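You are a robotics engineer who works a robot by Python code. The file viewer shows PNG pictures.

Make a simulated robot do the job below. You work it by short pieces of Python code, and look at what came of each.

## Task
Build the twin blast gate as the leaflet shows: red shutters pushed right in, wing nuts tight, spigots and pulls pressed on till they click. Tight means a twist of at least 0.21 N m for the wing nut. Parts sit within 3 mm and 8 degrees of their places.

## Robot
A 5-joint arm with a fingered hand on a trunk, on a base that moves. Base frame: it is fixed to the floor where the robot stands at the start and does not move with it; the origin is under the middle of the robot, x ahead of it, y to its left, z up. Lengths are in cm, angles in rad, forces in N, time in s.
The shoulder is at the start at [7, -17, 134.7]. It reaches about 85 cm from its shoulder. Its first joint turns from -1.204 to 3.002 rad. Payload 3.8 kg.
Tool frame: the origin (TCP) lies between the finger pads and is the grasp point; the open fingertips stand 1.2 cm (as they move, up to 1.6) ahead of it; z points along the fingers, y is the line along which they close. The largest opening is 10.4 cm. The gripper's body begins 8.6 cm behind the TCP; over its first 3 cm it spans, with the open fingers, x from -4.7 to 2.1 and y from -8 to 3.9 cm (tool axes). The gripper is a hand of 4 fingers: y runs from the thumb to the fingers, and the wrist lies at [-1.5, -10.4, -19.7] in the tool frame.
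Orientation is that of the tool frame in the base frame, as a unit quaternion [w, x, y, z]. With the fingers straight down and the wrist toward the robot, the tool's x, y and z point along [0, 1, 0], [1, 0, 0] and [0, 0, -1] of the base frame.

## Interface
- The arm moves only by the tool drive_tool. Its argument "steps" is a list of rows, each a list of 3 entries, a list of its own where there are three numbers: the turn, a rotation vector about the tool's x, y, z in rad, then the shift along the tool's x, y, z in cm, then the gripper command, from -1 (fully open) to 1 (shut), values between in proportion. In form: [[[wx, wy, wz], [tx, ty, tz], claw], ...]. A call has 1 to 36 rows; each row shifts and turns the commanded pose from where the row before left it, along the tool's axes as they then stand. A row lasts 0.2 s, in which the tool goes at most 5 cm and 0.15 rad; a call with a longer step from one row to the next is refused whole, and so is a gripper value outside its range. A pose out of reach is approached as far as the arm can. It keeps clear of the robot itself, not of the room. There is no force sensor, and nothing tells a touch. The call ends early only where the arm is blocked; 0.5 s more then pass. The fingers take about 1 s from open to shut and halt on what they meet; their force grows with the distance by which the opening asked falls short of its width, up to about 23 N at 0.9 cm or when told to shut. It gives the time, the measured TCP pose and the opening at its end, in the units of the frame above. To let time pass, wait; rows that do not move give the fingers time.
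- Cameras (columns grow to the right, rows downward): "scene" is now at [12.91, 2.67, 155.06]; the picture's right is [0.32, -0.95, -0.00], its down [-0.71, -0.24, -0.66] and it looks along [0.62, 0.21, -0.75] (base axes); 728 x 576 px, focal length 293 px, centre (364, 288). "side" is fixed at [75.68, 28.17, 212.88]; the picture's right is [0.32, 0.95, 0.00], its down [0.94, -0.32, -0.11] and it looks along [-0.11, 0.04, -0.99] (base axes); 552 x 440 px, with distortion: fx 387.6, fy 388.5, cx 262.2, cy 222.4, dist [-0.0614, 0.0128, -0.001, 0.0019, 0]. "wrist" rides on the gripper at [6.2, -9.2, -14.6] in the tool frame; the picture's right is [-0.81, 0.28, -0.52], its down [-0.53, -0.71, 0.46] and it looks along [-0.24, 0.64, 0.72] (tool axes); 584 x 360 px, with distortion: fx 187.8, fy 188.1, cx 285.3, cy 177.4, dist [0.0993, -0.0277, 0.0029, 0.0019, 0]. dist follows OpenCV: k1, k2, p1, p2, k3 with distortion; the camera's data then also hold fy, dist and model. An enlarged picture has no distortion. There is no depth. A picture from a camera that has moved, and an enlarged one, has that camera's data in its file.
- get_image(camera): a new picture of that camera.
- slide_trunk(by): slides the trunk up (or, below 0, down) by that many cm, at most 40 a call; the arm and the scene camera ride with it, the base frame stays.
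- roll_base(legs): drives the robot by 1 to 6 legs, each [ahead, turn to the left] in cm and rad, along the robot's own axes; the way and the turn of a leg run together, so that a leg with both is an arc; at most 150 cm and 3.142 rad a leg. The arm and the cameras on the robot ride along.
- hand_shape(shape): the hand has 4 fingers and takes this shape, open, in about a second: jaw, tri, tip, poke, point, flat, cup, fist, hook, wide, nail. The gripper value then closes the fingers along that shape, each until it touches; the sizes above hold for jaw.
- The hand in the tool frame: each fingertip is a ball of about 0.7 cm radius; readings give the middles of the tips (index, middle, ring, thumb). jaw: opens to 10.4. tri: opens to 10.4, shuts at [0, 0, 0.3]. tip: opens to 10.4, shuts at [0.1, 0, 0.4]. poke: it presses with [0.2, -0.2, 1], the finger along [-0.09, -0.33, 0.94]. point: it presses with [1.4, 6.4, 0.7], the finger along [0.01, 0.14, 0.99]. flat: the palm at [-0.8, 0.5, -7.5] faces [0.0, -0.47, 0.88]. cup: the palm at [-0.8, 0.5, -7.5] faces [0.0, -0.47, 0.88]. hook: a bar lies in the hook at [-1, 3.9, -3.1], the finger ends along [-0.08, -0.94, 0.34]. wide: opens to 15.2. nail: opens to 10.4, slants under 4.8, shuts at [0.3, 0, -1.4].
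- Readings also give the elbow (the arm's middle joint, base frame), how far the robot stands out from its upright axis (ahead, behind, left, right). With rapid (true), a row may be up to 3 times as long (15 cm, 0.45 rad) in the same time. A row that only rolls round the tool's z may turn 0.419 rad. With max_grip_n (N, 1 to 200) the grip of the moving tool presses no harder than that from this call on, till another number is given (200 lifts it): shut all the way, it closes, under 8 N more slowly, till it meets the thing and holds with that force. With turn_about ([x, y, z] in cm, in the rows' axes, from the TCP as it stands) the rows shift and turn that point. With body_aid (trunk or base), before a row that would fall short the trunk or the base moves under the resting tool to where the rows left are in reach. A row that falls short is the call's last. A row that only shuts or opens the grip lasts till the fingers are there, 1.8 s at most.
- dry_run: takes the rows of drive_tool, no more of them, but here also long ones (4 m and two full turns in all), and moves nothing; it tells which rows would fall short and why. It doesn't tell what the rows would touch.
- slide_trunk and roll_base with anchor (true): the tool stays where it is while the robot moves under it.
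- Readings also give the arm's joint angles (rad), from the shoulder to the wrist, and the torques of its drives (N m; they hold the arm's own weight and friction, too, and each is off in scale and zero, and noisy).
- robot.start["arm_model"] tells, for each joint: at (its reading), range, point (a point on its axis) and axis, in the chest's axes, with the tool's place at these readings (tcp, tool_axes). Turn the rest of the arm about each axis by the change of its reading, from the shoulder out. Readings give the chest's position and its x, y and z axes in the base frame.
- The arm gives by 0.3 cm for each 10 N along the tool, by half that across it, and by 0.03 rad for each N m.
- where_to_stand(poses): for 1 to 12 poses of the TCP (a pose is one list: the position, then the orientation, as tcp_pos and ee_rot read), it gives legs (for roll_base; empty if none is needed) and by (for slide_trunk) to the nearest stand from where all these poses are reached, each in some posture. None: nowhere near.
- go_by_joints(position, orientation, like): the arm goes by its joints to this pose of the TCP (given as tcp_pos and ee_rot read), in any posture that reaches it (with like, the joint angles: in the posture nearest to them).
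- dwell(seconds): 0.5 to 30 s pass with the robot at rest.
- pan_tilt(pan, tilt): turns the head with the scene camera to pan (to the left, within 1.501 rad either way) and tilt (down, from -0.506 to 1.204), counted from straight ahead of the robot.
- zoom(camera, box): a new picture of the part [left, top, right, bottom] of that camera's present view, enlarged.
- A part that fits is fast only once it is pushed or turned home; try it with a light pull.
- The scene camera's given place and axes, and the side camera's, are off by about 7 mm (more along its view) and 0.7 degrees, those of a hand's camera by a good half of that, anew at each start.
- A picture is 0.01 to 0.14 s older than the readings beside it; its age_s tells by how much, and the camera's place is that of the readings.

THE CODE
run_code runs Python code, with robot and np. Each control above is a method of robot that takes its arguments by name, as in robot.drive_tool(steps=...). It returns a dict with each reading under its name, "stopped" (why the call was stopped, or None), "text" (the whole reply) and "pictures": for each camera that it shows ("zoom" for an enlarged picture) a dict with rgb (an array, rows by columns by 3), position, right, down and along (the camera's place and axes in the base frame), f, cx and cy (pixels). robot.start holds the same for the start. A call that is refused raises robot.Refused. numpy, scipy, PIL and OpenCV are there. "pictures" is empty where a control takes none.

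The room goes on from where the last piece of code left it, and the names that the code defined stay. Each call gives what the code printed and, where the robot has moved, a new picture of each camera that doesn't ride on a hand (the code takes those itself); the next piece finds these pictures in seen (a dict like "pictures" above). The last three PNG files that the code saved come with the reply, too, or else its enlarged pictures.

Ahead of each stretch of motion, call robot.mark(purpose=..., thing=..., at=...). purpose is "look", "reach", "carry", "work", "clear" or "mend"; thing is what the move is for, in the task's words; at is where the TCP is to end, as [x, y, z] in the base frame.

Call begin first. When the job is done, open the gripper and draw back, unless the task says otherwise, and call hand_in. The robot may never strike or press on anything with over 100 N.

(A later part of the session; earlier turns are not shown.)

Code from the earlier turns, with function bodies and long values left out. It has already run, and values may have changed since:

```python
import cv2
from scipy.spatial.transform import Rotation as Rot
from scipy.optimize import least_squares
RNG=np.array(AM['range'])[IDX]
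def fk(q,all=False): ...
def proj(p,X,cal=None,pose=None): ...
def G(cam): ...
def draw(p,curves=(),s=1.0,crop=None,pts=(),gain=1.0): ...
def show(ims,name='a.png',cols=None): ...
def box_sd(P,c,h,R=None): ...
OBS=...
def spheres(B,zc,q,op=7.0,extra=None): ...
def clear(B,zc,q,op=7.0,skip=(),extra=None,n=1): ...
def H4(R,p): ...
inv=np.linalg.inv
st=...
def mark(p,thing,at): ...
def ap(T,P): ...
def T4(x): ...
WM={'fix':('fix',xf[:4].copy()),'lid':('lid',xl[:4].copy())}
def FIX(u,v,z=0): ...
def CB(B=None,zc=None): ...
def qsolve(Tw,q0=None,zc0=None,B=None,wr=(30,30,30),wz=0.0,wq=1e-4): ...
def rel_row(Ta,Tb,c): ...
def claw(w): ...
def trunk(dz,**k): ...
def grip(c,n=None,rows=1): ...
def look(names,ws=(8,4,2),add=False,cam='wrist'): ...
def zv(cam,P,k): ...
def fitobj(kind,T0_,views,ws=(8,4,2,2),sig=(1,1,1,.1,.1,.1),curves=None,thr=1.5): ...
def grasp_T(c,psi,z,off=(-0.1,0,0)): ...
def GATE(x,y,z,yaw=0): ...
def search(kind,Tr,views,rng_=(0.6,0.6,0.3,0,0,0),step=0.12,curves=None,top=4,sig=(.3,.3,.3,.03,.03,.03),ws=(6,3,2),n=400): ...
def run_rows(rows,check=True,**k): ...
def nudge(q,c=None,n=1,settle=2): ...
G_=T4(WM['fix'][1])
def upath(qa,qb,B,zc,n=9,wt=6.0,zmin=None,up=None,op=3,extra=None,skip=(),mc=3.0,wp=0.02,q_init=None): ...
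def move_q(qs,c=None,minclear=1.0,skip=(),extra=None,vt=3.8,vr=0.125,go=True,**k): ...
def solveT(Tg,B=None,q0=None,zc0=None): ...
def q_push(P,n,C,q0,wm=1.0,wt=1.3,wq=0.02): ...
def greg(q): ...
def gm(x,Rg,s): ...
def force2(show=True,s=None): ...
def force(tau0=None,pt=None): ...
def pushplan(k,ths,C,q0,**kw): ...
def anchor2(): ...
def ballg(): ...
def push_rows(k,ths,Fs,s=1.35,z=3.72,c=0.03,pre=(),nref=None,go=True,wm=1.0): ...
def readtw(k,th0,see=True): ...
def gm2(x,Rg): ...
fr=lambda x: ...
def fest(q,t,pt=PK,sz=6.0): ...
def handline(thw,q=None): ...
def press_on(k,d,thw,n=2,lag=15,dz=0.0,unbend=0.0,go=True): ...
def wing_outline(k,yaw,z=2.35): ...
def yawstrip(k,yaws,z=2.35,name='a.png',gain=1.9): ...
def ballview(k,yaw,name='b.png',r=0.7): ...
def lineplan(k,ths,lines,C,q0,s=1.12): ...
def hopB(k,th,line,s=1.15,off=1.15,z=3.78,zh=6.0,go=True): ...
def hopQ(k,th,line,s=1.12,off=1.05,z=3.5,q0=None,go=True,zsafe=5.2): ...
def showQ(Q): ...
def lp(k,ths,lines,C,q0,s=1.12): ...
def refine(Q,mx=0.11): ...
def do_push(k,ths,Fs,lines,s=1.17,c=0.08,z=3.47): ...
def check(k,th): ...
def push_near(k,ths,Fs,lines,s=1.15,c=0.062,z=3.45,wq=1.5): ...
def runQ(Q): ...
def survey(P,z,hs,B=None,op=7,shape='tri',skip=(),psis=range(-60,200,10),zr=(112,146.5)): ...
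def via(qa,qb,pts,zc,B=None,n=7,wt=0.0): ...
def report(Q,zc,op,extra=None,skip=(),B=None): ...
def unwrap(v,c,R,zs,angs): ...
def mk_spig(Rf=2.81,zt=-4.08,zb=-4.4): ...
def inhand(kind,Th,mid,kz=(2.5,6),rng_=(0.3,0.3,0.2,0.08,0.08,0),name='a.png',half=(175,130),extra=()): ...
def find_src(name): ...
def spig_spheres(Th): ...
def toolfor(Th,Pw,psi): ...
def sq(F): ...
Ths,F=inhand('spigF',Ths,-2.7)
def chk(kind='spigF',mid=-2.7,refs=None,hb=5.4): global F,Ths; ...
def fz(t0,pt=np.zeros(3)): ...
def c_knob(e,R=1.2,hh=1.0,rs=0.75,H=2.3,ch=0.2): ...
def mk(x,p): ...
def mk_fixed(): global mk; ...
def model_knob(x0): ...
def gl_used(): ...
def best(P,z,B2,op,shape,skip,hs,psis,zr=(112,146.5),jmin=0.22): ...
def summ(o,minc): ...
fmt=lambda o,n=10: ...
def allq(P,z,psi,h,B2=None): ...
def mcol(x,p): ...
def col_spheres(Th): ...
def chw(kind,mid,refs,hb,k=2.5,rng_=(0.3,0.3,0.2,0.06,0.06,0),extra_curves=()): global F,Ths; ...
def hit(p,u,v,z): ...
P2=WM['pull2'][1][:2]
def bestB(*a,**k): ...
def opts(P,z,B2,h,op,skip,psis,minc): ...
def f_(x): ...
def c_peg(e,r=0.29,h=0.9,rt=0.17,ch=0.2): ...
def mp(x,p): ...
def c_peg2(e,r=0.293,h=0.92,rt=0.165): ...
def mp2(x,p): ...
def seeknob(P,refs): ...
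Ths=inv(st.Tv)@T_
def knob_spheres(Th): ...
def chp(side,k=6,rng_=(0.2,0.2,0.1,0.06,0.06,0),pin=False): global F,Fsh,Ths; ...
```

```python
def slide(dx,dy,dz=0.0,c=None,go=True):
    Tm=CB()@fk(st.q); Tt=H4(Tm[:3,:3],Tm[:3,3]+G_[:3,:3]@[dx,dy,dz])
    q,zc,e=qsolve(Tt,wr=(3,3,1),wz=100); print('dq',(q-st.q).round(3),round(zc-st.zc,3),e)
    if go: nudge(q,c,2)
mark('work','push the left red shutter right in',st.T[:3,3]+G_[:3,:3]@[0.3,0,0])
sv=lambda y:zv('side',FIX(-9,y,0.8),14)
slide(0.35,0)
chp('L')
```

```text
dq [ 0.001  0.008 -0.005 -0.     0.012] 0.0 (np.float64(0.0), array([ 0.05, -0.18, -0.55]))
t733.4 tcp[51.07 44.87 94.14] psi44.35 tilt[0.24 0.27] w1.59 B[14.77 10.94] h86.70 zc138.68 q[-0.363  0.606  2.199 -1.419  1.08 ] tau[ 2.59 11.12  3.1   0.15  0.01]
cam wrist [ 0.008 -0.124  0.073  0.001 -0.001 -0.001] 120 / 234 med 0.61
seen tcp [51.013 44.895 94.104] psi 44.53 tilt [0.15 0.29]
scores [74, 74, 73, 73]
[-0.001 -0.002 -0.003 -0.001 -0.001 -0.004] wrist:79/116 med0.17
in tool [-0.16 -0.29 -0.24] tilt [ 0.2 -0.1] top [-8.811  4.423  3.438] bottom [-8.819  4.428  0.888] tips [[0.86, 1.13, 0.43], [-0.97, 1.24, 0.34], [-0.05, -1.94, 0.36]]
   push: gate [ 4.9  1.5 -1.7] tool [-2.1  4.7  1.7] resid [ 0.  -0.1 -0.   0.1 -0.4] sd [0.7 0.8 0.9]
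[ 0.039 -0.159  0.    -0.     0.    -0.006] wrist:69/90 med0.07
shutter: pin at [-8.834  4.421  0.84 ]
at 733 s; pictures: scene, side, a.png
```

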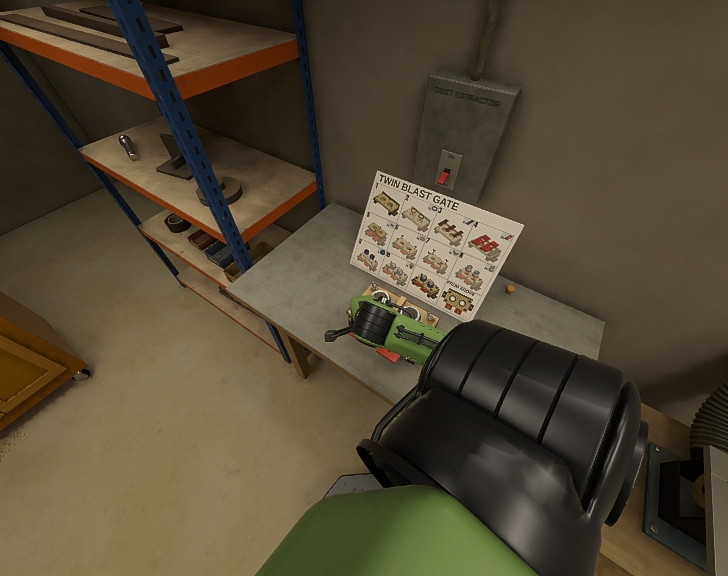

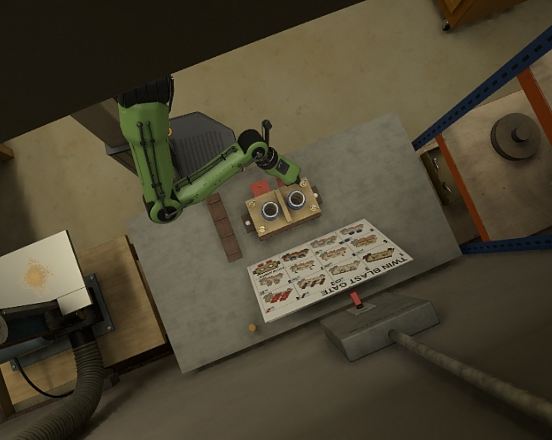

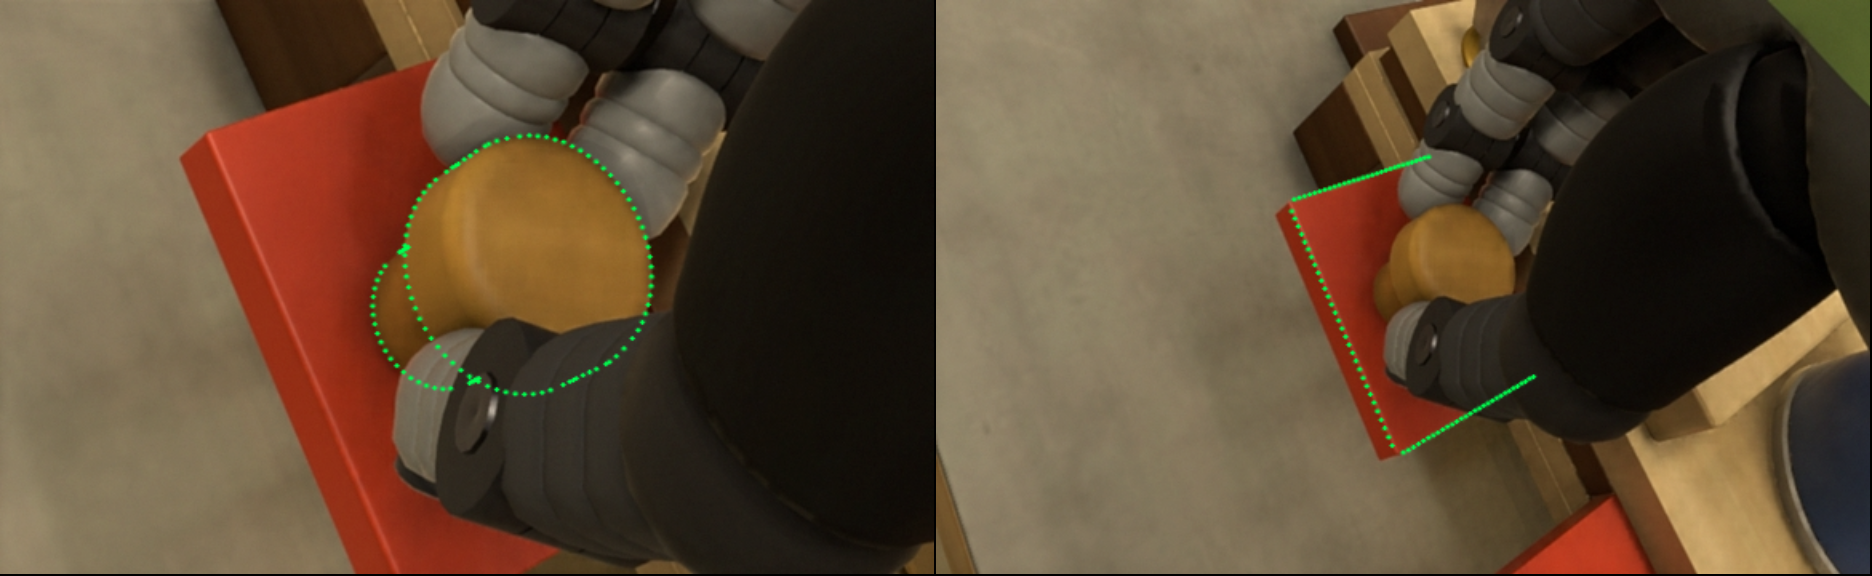

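```python
def slide(dx,dy,dz=0.0,c=None,**k):
    Tm=CB()@fk(st.q); Tt=H4(Tm[:3,:3],Tm[:3,3]+G_[:3,:3]@[dx,dy,dz])
    q,zc,e=qsolve(Tt,wr=(3,3,1),wz=100); print('dq',(q-st.q).round(3),round(zc-st.zc,3),e)
    Q=np.linspace(st.q,q,3); c=st.c if c is None else c
    return run_rows([rel_row(fk(a),fk(b),c) for a,b in zip(Q[:-1],Q[1:])],**k)
mark('work','check the left wooden pull with a light pull',st.T[:3,3]+[0,0,0.3])
slide(-0.27,0,max_grip_n=2.5)
chp('L')
trunk(0.35)
chp('L')
```

```text
dq [-0.    -0.006  0.004  0.    -0.009] -0.0 (np.float64(0.0), array([-0.04,  0.14,  0.43]))
t734.3 tcp[51.   44.74 93.95] psi44.97 tilt[0.19 0.17] w1.68 B[15.02 10.93] h86.67 zc138.7 q[-0.363  0.6    2.201 -1.417  1.07 ] tau[1.16 8.98 3.96 0.28 0.01]
cam wrist [-0.17  -0.027 -0.128 -0.002 -0.001 -0.002] 111 / 246 med 0.68
seen tcp [50.742 44.927 94.094] psi 45.02 tilt [0.09 0.15]
scores [73, 73, 73, 73]
[-0.     0.009  0.009 -0.002 -0.001 -0.005] wrist:79/116 med0.17
in tool [-0.19 -0.24 -0.25] tilt [0.1 0. ] top [-9.022  4.482  3.443] bottom [-9.028  4.481  0.893] tips [[0.88, 1.14, 0.49], [-0.84, 1.4, 0.29], [-0.12, -1.99, 0.28]]
   push: gate [ 0.6  0.5 -1.9] tool [-0.1  0.8  1.9] resid [-1.4  0.7  0.1  1.  -0.9] sd [0.7 0.8 0.9]
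[-0.164 -0.069 -0.    -0.    -0.    -0.002] wrist:67/90 med0.06
shutter: pin at [-9.037  4.48   0.834]
t735.0 tcp[51.11 44.83 94.16] psi44.97 tilt[0.15 0.06] w1.63 B[14.92 10.91] h86.69 zc138.99 q[-0.363  0.6    2.199 -1.414  1.07 ] tau[1.95 8.99 5.1  0.2  0.13]
cam wrist [-0.128 -0.077  0.004 -0.    -0.001 -0.001] 127 / 232 med 0.54
seen tcp [50.949 44.898 94.351] psi 45.09 tilt [0.14 0.23]
scores [70, 70, 70, 69]
[-0.001  0.     0.001  0.    -0.001 -0.044] wrist:78/116 med0.26
in tool [-0.21 -0.22 -0.11] tilt [ 0.5 -0.1] top [-8.789  4.443  3.555] bottom [-8.811  4.447  1.005] tips [[0.88, 1.14, 0.49], [-0.84, 1.4, 0.29], [-0.12, -1.99, 0.28]]
   push: gate [-0.5 -0.5  1. ] tool [-0.  -0.7 -1. ] resid [-0.5  0.4  0.1 -0.4  1.5] sd [0.7 0.8 0.9]
[-0.345 -0.049  0.    -0.     0.012  0.004] wrist:70/90 med0.06
shutter: pin at [-9.217  4.445  0.94 ]
at 735 s; pictures: scene, side, a.png
```

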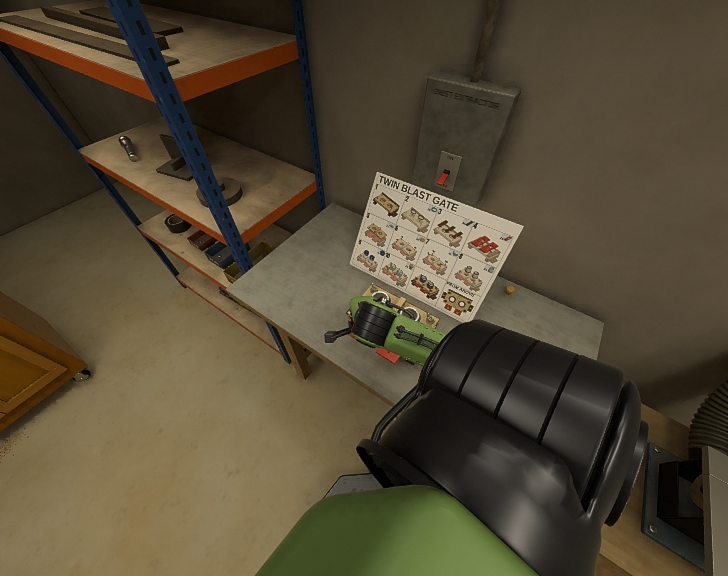

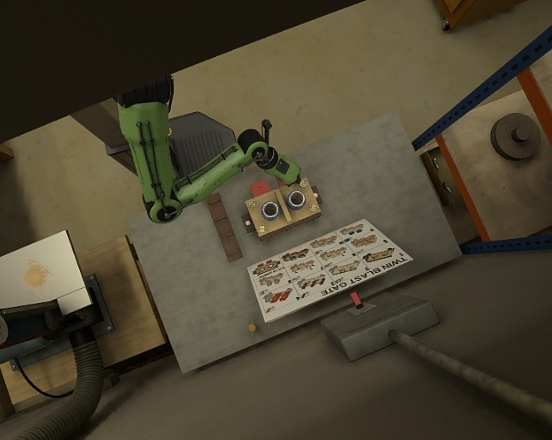

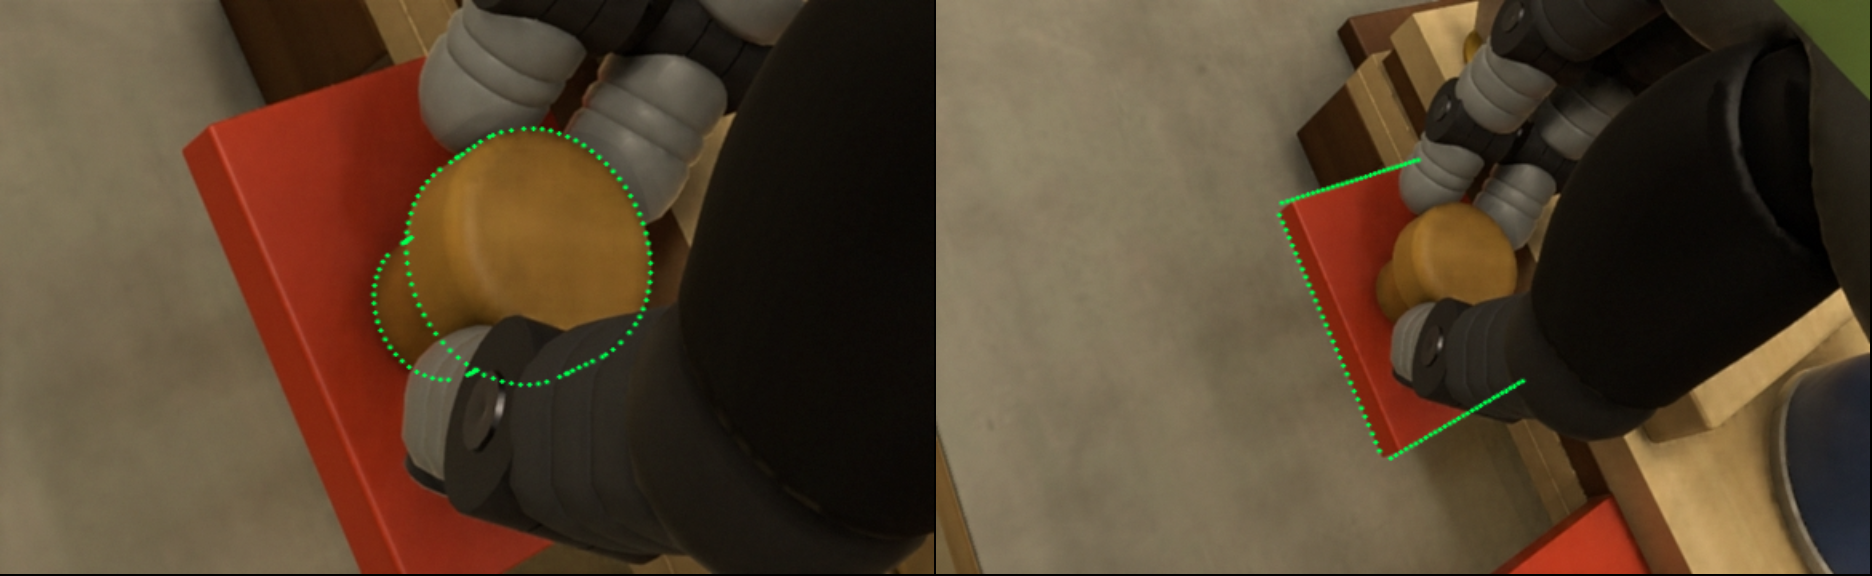

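```python
trunk(0.28)
WM['shL']=('shf',np.r_[(G_@H4(np.eye(3),[-0.0,4.40,0.85]))[:3,3],WM['shL'][1][3]])
chp('L',rng_=(0.2,0.2,0.35,0.04,0.04,0))
```

```text
t735.8 tcp[50.96 44.93 94.55] psi44.97 tilt[0.19 0.17] w1.6 B[15.13 10.91] h86.69 zc139.32 q[-0.363  0.6    2.196 -1.412  1.068] tau[1.87 8.89 4.96 0.37 0.03]
cam wrist [ 0.011 -0.012  0.168  0.    -0.001 -0.001] 107 / 222 med 0.64
seen tcp [51.087 44.865 94.566] psi 44.95 tilt [0.12 0.27]
scores [70, 70, 69, 69]
[ 0.001  0.004  0.006  0.     0.    -0.009] wrist:75/116 med0.25
in tool [-0.18 -0.23  0.21] tilt [ 0.4 -0. ] top [-8.682  4.416  3.45 ] bottom [-8.702  4.417  0.9  ] tips [[0.88, 1.14, 0.49], [-0.84, 1.4, 0.29], [-0.12, -1.99, 0.28]]
   push: gate [-0.3  0.   0.4] tool [ 0.2 -0.2 -0.4] resid [-0.8  0.3  0.1  0.7 -1. ] sd [0.7 0.8 0.9]
[ 0.094 -0.072  0.     0.     0.    -0.002] wrist:73/90 med0.07
shutter: pin at [-8.706  4.418  0.851]
at 736 s; pictures: scene, side, a.png
```

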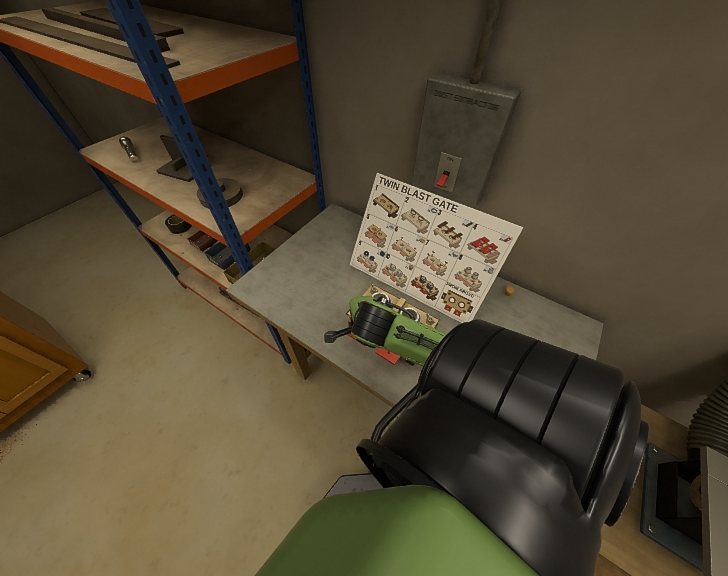

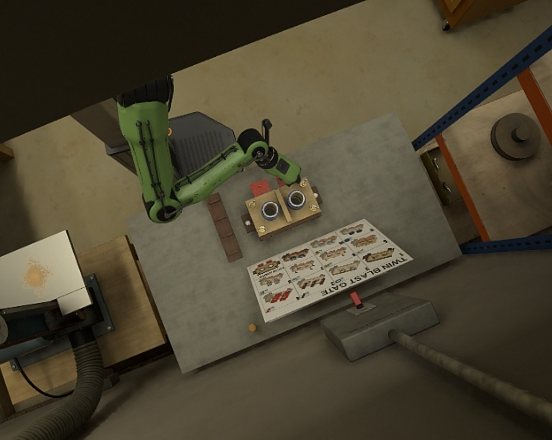

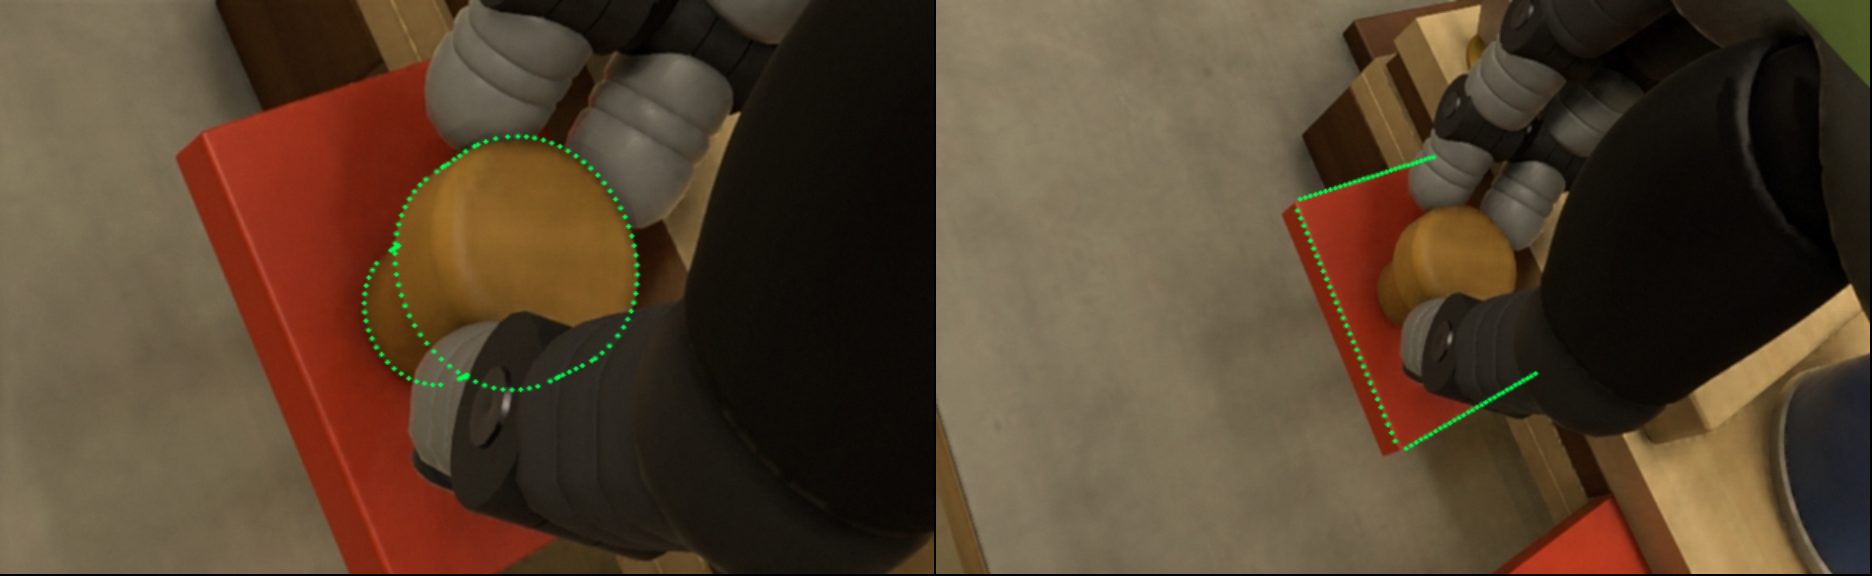

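```python
OBS['pullL']=(FIX(-8.8,4.45,2.1),np.array([1.2,1.2,1.3]),None); OBS.pop('pinL',None)
WM['pullL']=('knob',np.r_[FIX(-8.8,4.45,3.4),0])
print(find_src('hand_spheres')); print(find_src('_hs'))
for psi in (35,45,55):
    T_=grasp_T(P2,np.radians(psi),88.3,off=(-0.03,0.02,0)); q_,zc_=solveT(T_,q0=np.array([-0.91,1.26,0.7,0.44,1.85]),zc0=134)
    for op in (3.2,3.8):
        S=spheres(st.B,zc_,q_,op); d=box_sd(S[:,:3],*OBS['wall'])-S[:,3]; i=np.argsort(d)[:4]
        print(psi,op,round(zc_,1),[(round(d[k],1),ap(inv(T_),S[k,:3]).round(1).tolist(),S[k,3]) for k in i])
    print('   up',[clear(st.B,zc_+k,q_,3.6,('table','pull2','wall'),None) for k in (0,3,6,9,12)])
```

```text
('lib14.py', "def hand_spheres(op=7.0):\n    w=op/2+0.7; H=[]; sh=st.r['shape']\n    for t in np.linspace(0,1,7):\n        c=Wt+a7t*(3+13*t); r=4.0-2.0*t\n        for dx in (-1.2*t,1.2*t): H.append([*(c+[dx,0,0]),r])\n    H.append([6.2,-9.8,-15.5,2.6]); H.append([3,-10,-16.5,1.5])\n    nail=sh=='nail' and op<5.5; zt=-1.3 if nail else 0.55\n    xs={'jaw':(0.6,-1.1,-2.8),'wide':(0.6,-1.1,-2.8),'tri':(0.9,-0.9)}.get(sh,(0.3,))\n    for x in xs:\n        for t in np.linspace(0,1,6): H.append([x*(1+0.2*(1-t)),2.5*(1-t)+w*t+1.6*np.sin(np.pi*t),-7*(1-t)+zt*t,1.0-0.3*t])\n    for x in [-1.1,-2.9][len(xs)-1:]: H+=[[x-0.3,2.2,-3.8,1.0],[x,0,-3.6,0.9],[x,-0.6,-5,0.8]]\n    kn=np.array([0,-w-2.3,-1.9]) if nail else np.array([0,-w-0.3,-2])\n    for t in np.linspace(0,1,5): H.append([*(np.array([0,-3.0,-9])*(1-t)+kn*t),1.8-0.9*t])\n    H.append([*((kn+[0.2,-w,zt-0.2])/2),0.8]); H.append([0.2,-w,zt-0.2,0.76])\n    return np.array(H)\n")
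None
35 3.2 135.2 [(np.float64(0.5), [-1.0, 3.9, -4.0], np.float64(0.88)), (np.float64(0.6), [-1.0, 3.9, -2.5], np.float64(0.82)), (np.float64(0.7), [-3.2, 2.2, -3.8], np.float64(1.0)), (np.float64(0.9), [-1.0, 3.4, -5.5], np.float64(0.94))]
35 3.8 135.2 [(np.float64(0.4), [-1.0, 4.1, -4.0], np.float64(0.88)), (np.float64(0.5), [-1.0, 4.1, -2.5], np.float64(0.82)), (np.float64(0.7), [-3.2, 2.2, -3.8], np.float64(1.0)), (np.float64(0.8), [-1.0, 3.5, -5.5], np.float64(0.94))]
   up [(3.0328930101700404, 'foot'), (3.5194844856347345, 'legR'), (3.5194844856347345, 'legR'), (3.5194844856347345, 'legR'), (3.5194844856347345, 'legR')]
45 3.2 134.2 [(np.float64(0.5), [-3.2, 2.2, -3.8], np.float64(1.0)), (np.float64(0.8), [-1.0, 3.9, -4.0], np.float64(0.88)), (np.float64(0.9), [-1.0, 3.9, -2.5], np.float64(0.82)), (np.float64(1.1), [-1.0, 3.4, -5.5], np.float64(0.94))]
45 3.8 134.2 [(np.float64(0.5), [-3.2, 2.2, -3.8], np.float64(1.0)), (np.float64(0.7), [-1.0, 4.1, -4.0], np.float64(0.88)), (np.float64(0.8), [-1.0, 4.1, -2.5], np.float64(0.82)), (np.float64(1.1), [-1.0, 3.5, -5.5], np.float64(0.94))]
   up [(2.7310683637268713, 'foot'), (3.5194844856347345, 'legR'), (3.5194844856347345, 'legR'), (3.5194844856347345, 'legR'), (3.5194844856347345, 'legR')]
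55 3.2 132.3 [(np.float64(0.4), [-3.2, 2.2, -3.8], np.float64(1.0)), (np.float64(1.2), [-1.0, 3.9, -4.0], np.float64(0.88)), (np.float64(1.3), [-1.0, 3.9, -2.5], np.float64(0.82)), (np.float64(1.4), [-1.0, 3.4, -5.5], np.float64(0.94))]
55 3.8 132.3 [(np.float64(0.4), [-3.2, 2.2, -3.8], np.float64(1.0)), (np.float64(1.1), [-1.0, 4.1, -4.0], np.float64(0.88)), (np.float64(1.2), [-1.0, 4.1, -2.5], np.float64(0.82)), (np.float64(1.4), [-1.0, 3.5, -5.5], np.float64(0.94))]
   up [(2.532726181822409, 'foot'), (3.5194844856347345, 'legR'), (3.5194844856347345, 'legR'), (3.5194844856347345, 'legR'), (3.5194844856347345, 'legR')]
at 736 s; pictures: none, as the robot has not moved
```

```python
st.sc=G('scene')
va=[zv('scene',[96.5,37.5,135],6),zv('side',[96.5,37.5,135],5),zv('scene',[95.5,59,135],6),zv('side',[95.5,59,135],5)]
show([draw(v,gain=1.8) for v in va],cols=2)
```

```text
at 736 s; pictures: a.png
```

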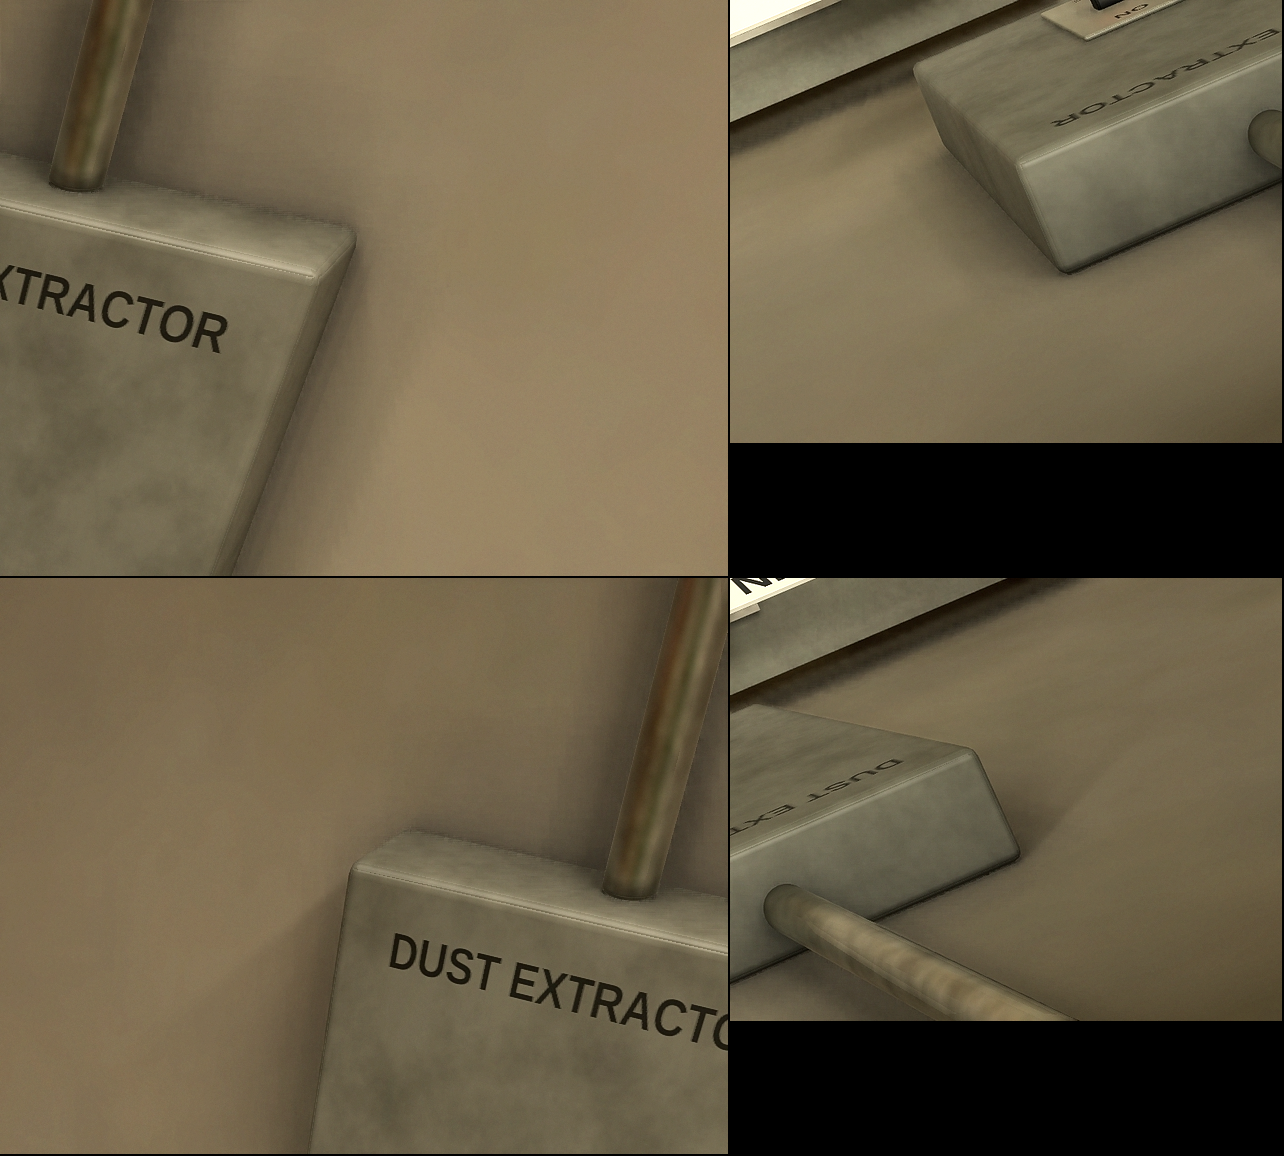

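```python
def tri2(obs):
    s=least_squares(lambda X:np.concatenate([proj(p,X)[0]-uv for p,uv in obs]),[96.,45,135]); return s.x.round(2),np.abs(s.fun).max().round(1)
print('right back',tri2([(va[0],(354,229)),(va[1],(1066-730,272))]))
print('right front',tri2([(va[0],(314,277)),(va[1],(1020-730,164))]))
print('left back',tri2([(va[2],(410,830-578)),(va[3],(1019-730,855-578))]))
print('left front',tri2([(va[2],(355,868-578)),(va[3],(972-730,750-578))]))
```

```text
right back (array([ 99.02,  39.09, 135.81]), np.float64(0.4))
right front (array([ 94.57,  38.8 , 135.58]), np.float64(0.1))
left back (array([ 97.73,  58.44, 135.81]), np.float64(1.1))
left front (array([ 93.21,  58.24, 135.63]), np.float64(1.0))
at 736 s; pictures: none, as the robot has not moved
```

```python
OBS['wall']=(OBS['wall'][0]+[1.7,0,0],OBS['wall'][1],OBS['wall'][2])
Tp2=grasp_T(P2,np.radians(42),88.3,off=(-0.03,0.02,0)); qp,zcp=solveT(Tp2,q0=np.array([-0.91,1.26,0.7,0.44,1.85]),zc0=134); print(qp,zcp)
mark('clear','wooden pull on the left pin',st.T[:3,3]+[0,0,7])
grip(claw(3.6),200,rows=2)
trunk(146-st.zc)
for pts in ([(56,31,103),(70,19,101),(83,16,100)],):
    Q=via(st.q,qp,pts,st.zc,n=10,wt=0.0); report(Q,st.zc,3.9); print(np.array(Q)[:,1].round(2))
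Q2=upath(st.q,qp,st.B,st.zc,n=10,wt=0.3,op=3.9,mc=3.5,zmin=95); print(Q2[:,1].round(2))
```

```text
[-0.923  1.249  0.733  0.376  1.883] 134.60580069946954
t737.3 tcp[50.95 44.92 94.55] psi44.97 tilt[0.15 0.06] w3.42 B[15.15 10.91] h86.69 zc139.29 q[-0.363  0.6    2.197 -1.414  1.068] tau[1.64 8.78 4.83 0.21 0.06]
tips [[0.79, 2.54, 0.41], [-0.93, 2.5, 0.32], [-2.51, -0.74, -5.65], [0.04, -2.66, 0.3]]
t738.6 tcp[ 51.02  44.79 101.34] psi44.97 tilt[0.19 0.17] w3.42 B[15.05 11.03] h86.69 zc145.96 q[-0.363  0.6    2.199 -1.415  1.07 ] tau[1.82 9.28 4.84 0.22 0.16]
[ 52.  40. 102.] psi 50 tilt 6 (4.5, 'spigL') | [ 54.  35. 103.] psi 55 tilt 14 (4.3, 'spigR') | [ 56.  30. 103.] psi 57 tilt 24 (3.7, 'spigR') | [ 60.  26. 102.] psi 56 tilt 33 (5.3, 'spigR') | [ 64.  23. 102.] psi 53 tilt 40 (6.6, 'nutBR') | [ 68.  20. 101.] psi 50 tilt 46 (8.5, 'nutBR') | [ 73.  18. 100.] psi 44 tilt 50 (6.0, 'leaf') | [ 78.  16. 100.] psi 68 tilt 28 (3.6, 'leaf') | [ 83.  16. 100.] psi 61 tilt 19 (3.3, 'leaf') | [ 88.  17. 100.] psi 54 tilt 11 (3.8, 'leaf') | [ 93.  20. 100.] psi 41 tilt 0 (2.3, 'wall') | 
[0.76 0.93 1.06 1.15 1.22 1.26 1.25 1.25 1.27 1.32 1.25]
[ 56.  47. 102.] psi 48 tilt 6 (3.8, 'spigL') | [ 61.  49. 103.] psi 52 tilt 11 (3.5, 'spigL') | [ 66.  49. 102.] psi 55 tilt 14 (3.4, 'spigL') | [ 69.  49. 100.] psi 58 tilt 15 (5.0, 'spigL') | [71. 48. 99.] psi 61 tilt 14 (5.1, 'leaf') | [71. 46. 98.] psi 66 tilt 14 (4.5, 'leaf') | [70. 44. 98.] psi 73 tilt 15 (3.5, 'handle') | [69. 40. 97.] psi 78 tilt 17 (3.2, 'handle') | [71. 32. 95.] psi 73 tilt 19 (2.6, 'leaf') | [86. 22. 95.] psi 47 tilt 7 (2.5, 'leaf') | [ 93.  20. 100.] psi 41 tilt 0 (2.3, 'wall') | 
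[0.75 0.88 0.97 1.02 1.06 1.1  1.15 1.21 1.19 1.15 1.25]
at 739 s; pictures: scene, side
```

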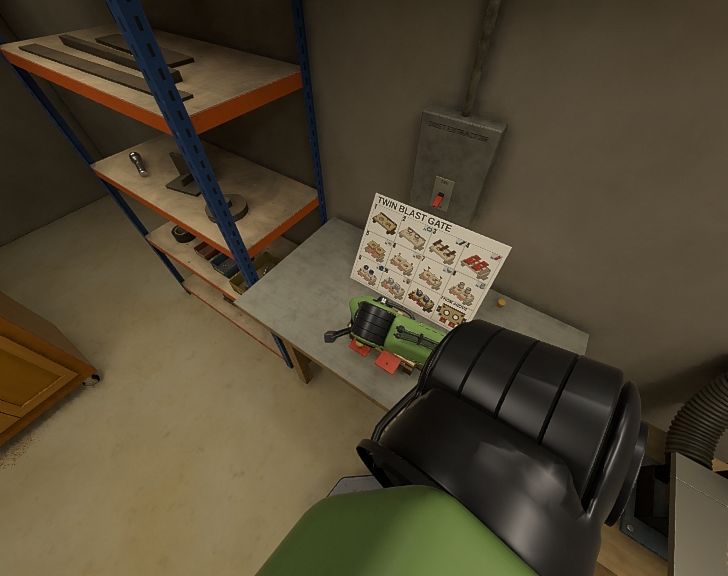

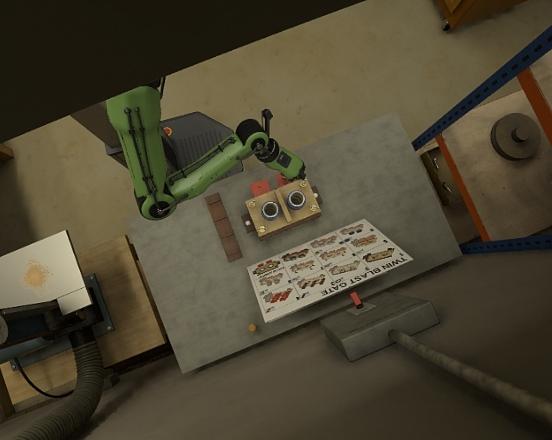

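```python
for pts in ([(58,31,102),(70,21,99),(83,16.5,98)],[(60,31,102.5),(72,21,98),(84,17,96.5)]):
  for wt in (3.0,10):
    Q=np.array(via(st.q,qp,pts,st.zc,n=10,wt=wt)); report(Q,st.zc,3.9); print(Q[:,0].round(2),Q[:,1].round(2))
Q3=upath(st.q,qp,st.B,st.zc,n=10,wt=0.5,op=3.9,mc=3.5,zmin=94,q_init=Q[:-1]); print(Q3[:,0].round(2),Q3[:,1].round(2))
```

```text
[ 53.  40. 102.] psi 43 tilt 2 (3.8, 'spigL') | [ 55.  36. 102.] psi 37 tilt 4 (3.4, 'spigR') | [ 58.  32. 102.] psi 26 tilt 7 (3.1, 'spigR') | [ 61.  28. 101.] psi 17 tilt 9 (4.9, 'spigR') | [ 65.  25. 100.] psi 12 tilt 12 (6.2, 'nutBR') | [69. 22. 99.] psi 9 tilt 14 (7.4, 'leaf') | [74. 19. 98.] psi 4 tilt 17 (4.5, 'leaf') | [79. 17. 98.] psi 94 tilt 10 (2.2, 'leaf') | [84. 17. 98.] psi 75 tilt 9 (2.3, 'leaf') | [88. 18. 98.] psi 57 tilt 6 (4.0, 'leaf') | [ 93.  20. 100.] psi 41 tilt 0 (2.3, 'wall') | 
[-0.55 -0.71 -0.82 -0.92 -1.02 -1.11 -1.11 -1.11 -1.05 -0.99 -0.92] [0.77 0.93 1.03 1.1  1.16 1.22 1.2  1.26 1.23 1.24 1.25]
[ 53.  40. 102.] psi 38 tilt 0 (3.8, 'spigL') | [ 55.  36. 102.] psi 30 tilt 0 (3.2, 'spigR') | [ 57.  32. 102.] psi 20 tilt 1 (3.0, 'spigR') | [ 61.  28. 100.] psi 14 tilt 2 (4.6, 'nutBR') | [64. 25. 99.] psi 7 tilt 4 (5.3, 'nutBR') | [68. 22. 97.] psi 1 tilt 7 (7.0, 'leaf') | [73. 20. 95.] psi -1 tilt 8 (3.3, 'leaf') | [79. 17. 98.] psi 107 tilt 1 (3.1, 'leaf') | [84. 17. 98.] psi 87 tilt 1 (2.6, 'leaf') | [88. 18. 98.] psi 66 tilt 1 (3.7, 'leaf') | [ 93.  20. 100.] psi 41 tilt 0 (2.3, 'wall') | 
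[-0.54 -0.71 -0.87 -1.04 -1.11 -1.11 -1.11 -1.06 -0.95 -0.89 -0.92] [0.76 0.93 1.06 1.21 1.23 1.2  1.18 1.21 1.17 1.18 1.25]
[ 53.  41. 102.] psi 42 tilt 2 (3.7, 'spigL') | [ 56.  36. 102.] psi 35 tilt 5 (3.8, 'spigR') | [ 59.  32. 102.] psi 25 tilt 8 (3.7, 'spigR') | [ 62.  29. 101.] psi 17 tilt 11 (4.8, 'spigR') | [ 66.  26. 100.] psi 13 tilt 13 (6.2, 'nutBR') | [70. 23. 98.] psi 11 tilt 14 (6.6, 'leaf') | [74. 20. 97.] psi 7 tilt 15 (3.1, 'leaf') | [79. 18. 96.] psi 87 tilt 9 (1.0, 'leaf') | [84. 17. 96.] psi 67 tilt 8 (2.5, 'leaf') | [89. 18. 98.] psi 52 tilt 5 (4.4, 'leaf') | [ 93.  20. 100.] psi 41 tilt 0 (2.3, 'wall') | 
[-0.53 -0.68 -0.79 -0.9  -1.   -1.1  -1.11 -1.09 -1.03 -0.98 -0.92] [0.78 0.94 1.04 1.11 1.17 1.23 1.22 1.24 1.21 1.23 1.25]
[ 53.  41. 102.] psi 35 tilt 0 (3.7, 'spigL') | [ 56.  36. 102.] psi 26 tilt 1 (3.7, 'spigR') | [ 59.  32. 102.] psi 22 tilt 2 (3.4, 'spigR') | [ 62.  29. 101.] psi 15 tilt 3 (4.1, 'spigR') | [65. 26. 99.] psi 9 tilt 5 (5.1, 'nutBR') | [69. 23. 97.] psi 4 tilt 6 (6.2, 'leaf') | [74. 21. 95.] psi 2 tilt 6 (2.1, 'leaf') | [79. 18. 96.] psi 99 tilt 1 (1.5, 'leaf') | [84. 17. 96.] psi 79 tilt 1 (2.2, 'leaf') | [89. 18. 97.] psi 61 tilt 1 (4.0, 'leaf') | [ 93.  20. 100.] psi 41 tilt 0 (2.3, 'wall') | 
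[-0.51 -0.67 -0.89 -1.05 -1.11 -1.11 -1.11 -1.01 -0.92 -0.88 -0.92] [0.75 0.91 1.14 1.26 1.26 1.22 1.2  1.18 1.14 1.17 1.25]
[ 56.  46. 102.] psi 49 tilt 7 (3.8, 'spigL') | [ 61.  48. 103.] psi 55 tilt 12 (3.6, 'spigL') | [ 65.  48. 102.] psi 60 tilt 14 (3.4, 'spigL') | [ 68.  46. 100.] psi 63 tilt 13 (3.7, 'spigL') | [73. 41. 97.] psi 63 tilt 12 (2.9, 'leaf') | [86. 30. 95.] psi 50 tilt 20 (-2.0, 'leaf') | [89. 20. 93.] psi 41 tilt 21 (1.7, 'leaf') | [89. 19. 94.] psi 41 tilt 16 (3.5, 'leaf') | [90. 19. 94.] psi 38 tilt 9 (4.5, 'pull2') | [92. 19. 96.] psi 39 tilt 3 (3.9, 'wall') | [ 93.  20. 100.] psi 41 tilt 0 (2.3, 'wall') | 
[-0.4  -0.45 -0.51 -0.59 -0.68 -0.74 -0.83 -0.9  -0.89 -0.9  -0.92] [0.77 0.93 1.05 1.11 1.15 1.16 1.12 1.16 1.16 1.19 1.25]
at 739 s; pictures: none, as the robot has not moved
```

```python
from scipy.interpolate import CubicSpline
def via2(qa,qb,pts,zc,n=10,ww=3.0,wt=0.0,wpos=0.5):
    """TCP near a smooth curve, joints smooth"""
    C=CB(st.B,zc); P=np.array([(C@fk(qa))[:3,3]]+[np.array(p,float) for p in pts]+[(C@fk(qb))[:3,3]])
    s=np.r_[0,np.cumsum(np.linalg.norm(np.diff(P,axis=0),axis=1))]; Pc=CubicSpline(s/s[-1],P,bc_type='natural')(np.arange(1,n+1)/(n+1))
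    def f(x):
        Q=np.vstack([qa,x.reshape(-1,5),qb]); Ts=[C@fk(q) for q in Q[1:-1]]
        return np.r_[(np.array([T[:3,3] for T in Ts])-Pc).ravel()*wpos,np.diff(Q,axis=0).ravel()*ww*0.3,np.diff(Q,2,axis=0).ravel()*ww*3,np.array([T[2,:2] for T in Ts]).ravel()*wt]
    lo=np.tile(RNG[:,0]+0.07,n); hi=np.tile(RNG[:,1]-0.07,n)
    x=least_squares(f,np.clip(np.linspace(qa,qb,n+2)[1:-1].ravel(),lo+1e-4,hi-1e-4),bounds=(lo,hi),max_nfev=60).x
    return np.vstack([x.reshape(-1,5),qb])
for pts in ([(58,31,103),(70,20,100),(83,15.5,98)],[(59,31,103),(71,20,99),(84,15.5,97)]):
  for wt in (0,2):
    Q=via2(st.q,qp,pts,st.zc,wt=wt); report(Q,st.zc,3.9); print(Q[:,0].round(2),Q[:,1].round(2))
```

```text
[ 53.  40. 102.] psi 45 tilt 8 (4.0, 'spigL') | [ 55.  36. 103.] psi 45 tilt 17 (3.8, 'spigR') | [ 58.  31. 103.] psi 44 tilt 26 (3.6, 'spigR') | [ 61.  27. 102.] psi 43 tilt 34 (5.3, 'spigR') | [ 65.  24. 102.] psi 42 tilt 41 (6.8, 'nutBR') | [ 69.  21. 101.] psi 41 tilt 46 (8.6, 'sander') | [74. 18. 99.] psi 40 tilt 48 (4.9, 'leaf') | [79. 16. 97.] psi 41 tilt 45 (1.9, 'leaf') | [85. 16. 95.] psi 42 tilt 35 (1.7, 'leaf') | [90. 18. 96.] psi 42 tilt 20 (4.2, 'leaf') | [ 93.  20. 100.] psi 41 tilt 0 (2.3, 'wall') | 
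[-0.46 -0.57 -0.67 -0.77 -0.87 -0.96 -1.03 -1.08 -1.08 -1.03 -0.92] [0.71 0.81 0.91 0.99 1.06 1.12 1.18 1.21 1.24 1.25 1.25]
[ 53.  40. 102.] psi 33 tilt 1 (4.0, 'spigL') | [ 55.  36. 103.] psi 22 tilt 4 (3.9, 'spigR') | [ 58.  31. 103.] psi 13 tilt 8 (4.3, 'spigR') | [ 61.  27. 102.] psi 6 tilt 12 (6.7, 'nutFR') | [ 65.  24. 102.] psi 2 tilt 17 (8.4, 'nutBR') | [ 69.  21. 100.] psi 1 tilt 22 (8.6, 'sander') | [74. 18. 99.] psi 4 tilt 25 (5.9, 'leaf') | [79. 16. 97.] psi 10 tilt 25 (4.2, 'leaf') | [85. 16. 95.] psi 18 tilt 20 (3.8, 'leaf') | [90. 18. 96.] psi 28 tilt 11 (4.8, 'leaf') | [ 93.  20. 100.] psi 41 tilt 0 (2.3, 'wall') | 
[-0.47 -0.58 -0.69 -0.79 -0.89 -0.97 -1.04 -1.08 -1.08 -1.03 -0.92] [0.71 0.82 0.9  0.98 1.04 1.09 1.14 1.18 1.22 1.24 1.25]
[ 53.  40. 102.] psi 45 tilt 8 (3.9, 'spigL') | [ 56.  36. 103.] psi 46 tilt 17 (3.8, 'spigR') | [ 59.  32. 103.] psi 46 tilt 26 (3.6, 'spigR') | [ 62.  28. 102.] psi 45 tilt 34 (5.0, 'spigR') | [ 65.  24. 101.] psi 43 tilt 40 (6.4, 'nutBR') | [ 69.  21. 100.] psi 42 tilt 44 (7.9, 'leaf') | [74. 18. 98.] psi 42 tilt 45 (4.0, 'leaf') | [79. 16. 96.] psi 42 tilt 42 (1.5, 'leaf') | [85. 16. 95.] psi 42 tilt 33 (2.1, 'leaf') | [90. 17. 96.] psi 42 tilt 18 (4.5, 'leaf') | [ 93.  20. 100.] psi 41 tilt 0 (2.3, 'wall') | 
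[-0.47 -0.57 -0.68 -0.78 -0.88 -0.97 -1.04 -1.08 -1.08 -1.03 -0.92] [0.72 0.83 0.93 1.02 1.08 1.13 1.18 1.21 1.23 1.25 1.25]
[ 53.  40. 102.] psi 34 tilt 2 (3.9, 'spigL') | [ 56.  36. 103.] psi 23 tilt 4 (4.0, 'spigR') | [ 59.  32. 103.] psi 14 tilt 8 (4.3, 'spigR') | [ 62.  28. 102.] psi 8 tilt 13 (6.4, 'spigR') | [ 65.  24. 101.] psi 4 tilt 17 (7.8, 'nutBR') | [ 69.  21. 100.] psi 3 tilt 20 (7.9, 'leaf') | [74. 18. 98.] psi 6 tilt 22 (4.9, 'leaf') | [79. 17. 96.] psi 11 tilt 22 (3.9, 'leaf') | [85. 16. 94.] psi 18 tilt 17 (4.3, 'leaf') | [90. 17. 95.] psi 29 tilt 10 (5.2, 'leaf') | [ 93.  20. 100.] psi 41 tilt 0 (2.3, 'wall') | 
[-0.47 -0.58 -0.7  -0.8  -0.9  -0.98 -1.05 -1.08 -1.08 -1.03 -0.92] [0.72 0.83 0.93 1.   1.06 1.1  1.14 1.18 1.21 1.24 1.25]
at 739 s; pictures: none, as the robot has not moved
```

```python
mark('reach','far wooden pull',Tp2[:3,3])
Q=via2(st.q,qp,[(58,31,103),(70,20,100),(83,15.5,98)],st.zc,wt=2)
move_q(Q,claw(3.7),op=3.9,vt=2.8)
print(st.q-qp,clear(st.B,st.zc-8,st.q,3.9,('table','legR'),None,n=3))
trunk(zcp+3.1-st.zc)
rp2=[('pull2',np.r_[P2,87.4],6)]
k_=seeknob(P2,rp2)
```

```text
rows 28 off 0.02 share 0.4 clear 2.3 wall
t744.5 tcp[93.   19.26 99.56] psi42.20 tilt[ 0.21 -0.09] w3.57 B[15.09 11.03] h86.69 zc145.97 q[-0.92   1.244  0.726  0.386  1.878] tau[-1.52 14.14 -2.91 -0.18  0.02]
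[ 0.003 -0.005 -0.007  0.01  -0.005] [(2.0, 'pull2'), (2.4, 'wall'), (4.9, 'foot')]
t746.0 tcp[92.92 19.25 91.39] psi41.99 tilt[-0.01  0.26] w3.57 B[14.97 10.92] h86.69 zc137.86 q[-0.916  1.243  0.728  0.379  1.874] tau[-1.6  14.19 -2.64 -0.2   0.05]
cam wrist [-0.075 -0.067 -0.005  0.    -0.001  0.   ] 93 / 96 med 0.17
seen tcp [93.017 19.402 91.427] psi 42.1 tilt [0.06 0.22]
scores [84, 84, 84, 84]
[-0.001 -0.     0.001  0.    -0.    -0.   ] wrist:88/104 med0.12
[93.082 19.423 88.52 ] in tool [-0.031  0.051  2.907]
at 746 s; pictures: scene, side, a.png
```

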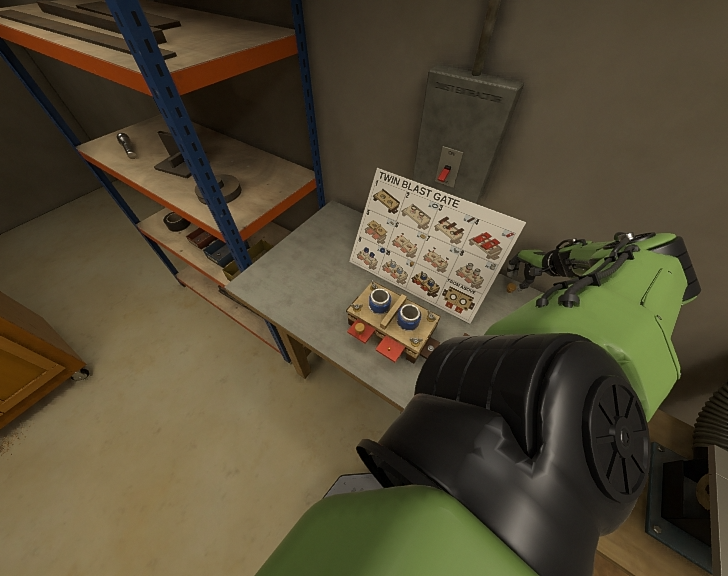

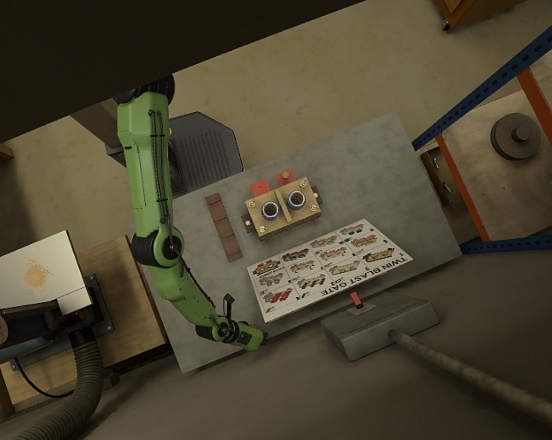

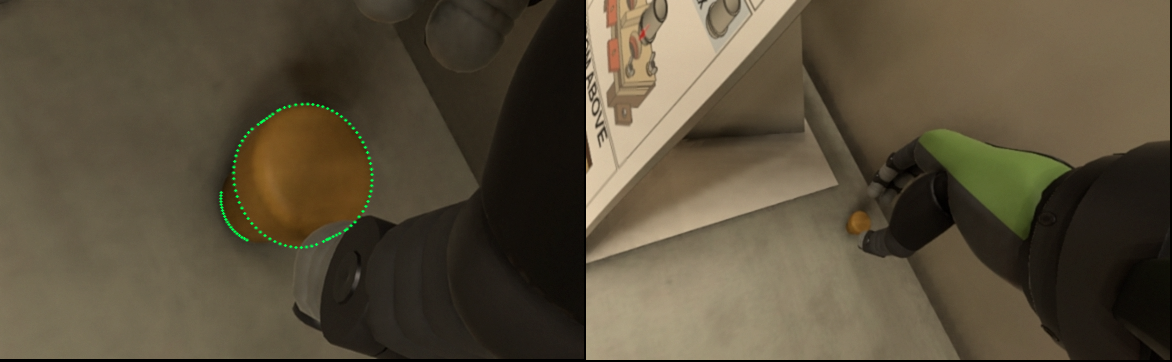

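```python
trunk(-3.1)
k_=seeknob(P2,rp2)
gsp=[('lid',FIX(0,0,2),6),('fix',FIX(0,0,2),6),'topL','topR']
def shutters():
    look(gsp,cam='scene'); ims=[]
    for nm,y in (('shL',4.45),('shR',-4.33)):
        vs=[zv('scene',FIX(-8.5,y,0.8),14),zv('side',FIX(-8.5,y,0.8),14)]
        Tr=GATE(-0.03,y,0.83,0)
        T_,C=fitobj('shf',Tr,vs,ws=(6,3,2),sig=(.3,.3,.01,.0003,.0003,.03)); Fg=inv(G_)@T_; print(nm,Fg[:3,3],'pin at',ap(Fg,[-8.8,0,0]),np.degrees(Rot.from_matrix(Fg[:3,:3]).as_rotvec()).round(2)); ims+=[draw(v,c,gain=1.2) for v,c in zip(vs,C)]
        if 'pull'+nm[-1] in WM:
            Tk,Ck=fitobj('knob',GATE(*ap(Fg,[-8.8,0,2.55]),0),vs,ws=(6,3,2),sig=(.3,.3,.3,.03,.03,.03)); Fk=inv(G_)@Tk; print('  pull top',Fk[:3,3],'tilt',np.degrees(Fk[:2,2]).round(1))
    show(ims,'b.png',cols=2)
shutters()
```

```text
t747.1 tcp[92.91 19.22 88.26] psi41.99 tilt[0.09 0.21] w3.57 B[15.09 10.88] h86.69 zc134.66 q[-0.918  1.244  0.728  0.379  1.876] tau[-1.1  14.88 -2.57 -0.2   0.07]
cam wrist [-0.059 -0.045 -0.001  0.    -0.001  0.   ] 115 / 121 med 0.23
seen tcp [92.963 19.383 88.294] psi 42.04 tilt [0.02 0.19]
scores [101, 101, 101, 101]
[ 0.001  0.    -0.002 -0.    -0.    -0.   ] wrist:111/116 med0.20
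[93.082 19.425 88.509] in tool [-0.048  0.118 -0.215]
cam scene [ 0.015 -0.092  0.056 -0.001  0.001  0.   ] 534 / 617 med 0.18
[ 0.053 -0.013  0.001 -0.002  0.    -0.01 ] scene:90/90 med0.12 side:88/90 med0.19
shL [0.023 4.437 0.831] pin at [-8.776  4.524  0.834] [-0.12  0.02 -0.57]
[-0.01  -0.007  0.056 -0.    -0.    -0.035] scene:104/104 med0.18 side:69/72 med0.18
  pull top [-8.785  4.522  3.44 ] tilt [-0.  0.]
[-0.035  0.013 -0.01  -0.     0.    -0.014] scene:90/90 med0.10 side:48/90 med0.72
shR [-0.065 -4.317  0.82 ] pin at [-8.864 -4.198  0.821] [-0.01  0.   -0.78]
at 747 s; pictures: scene, side, a.png, b.png
```

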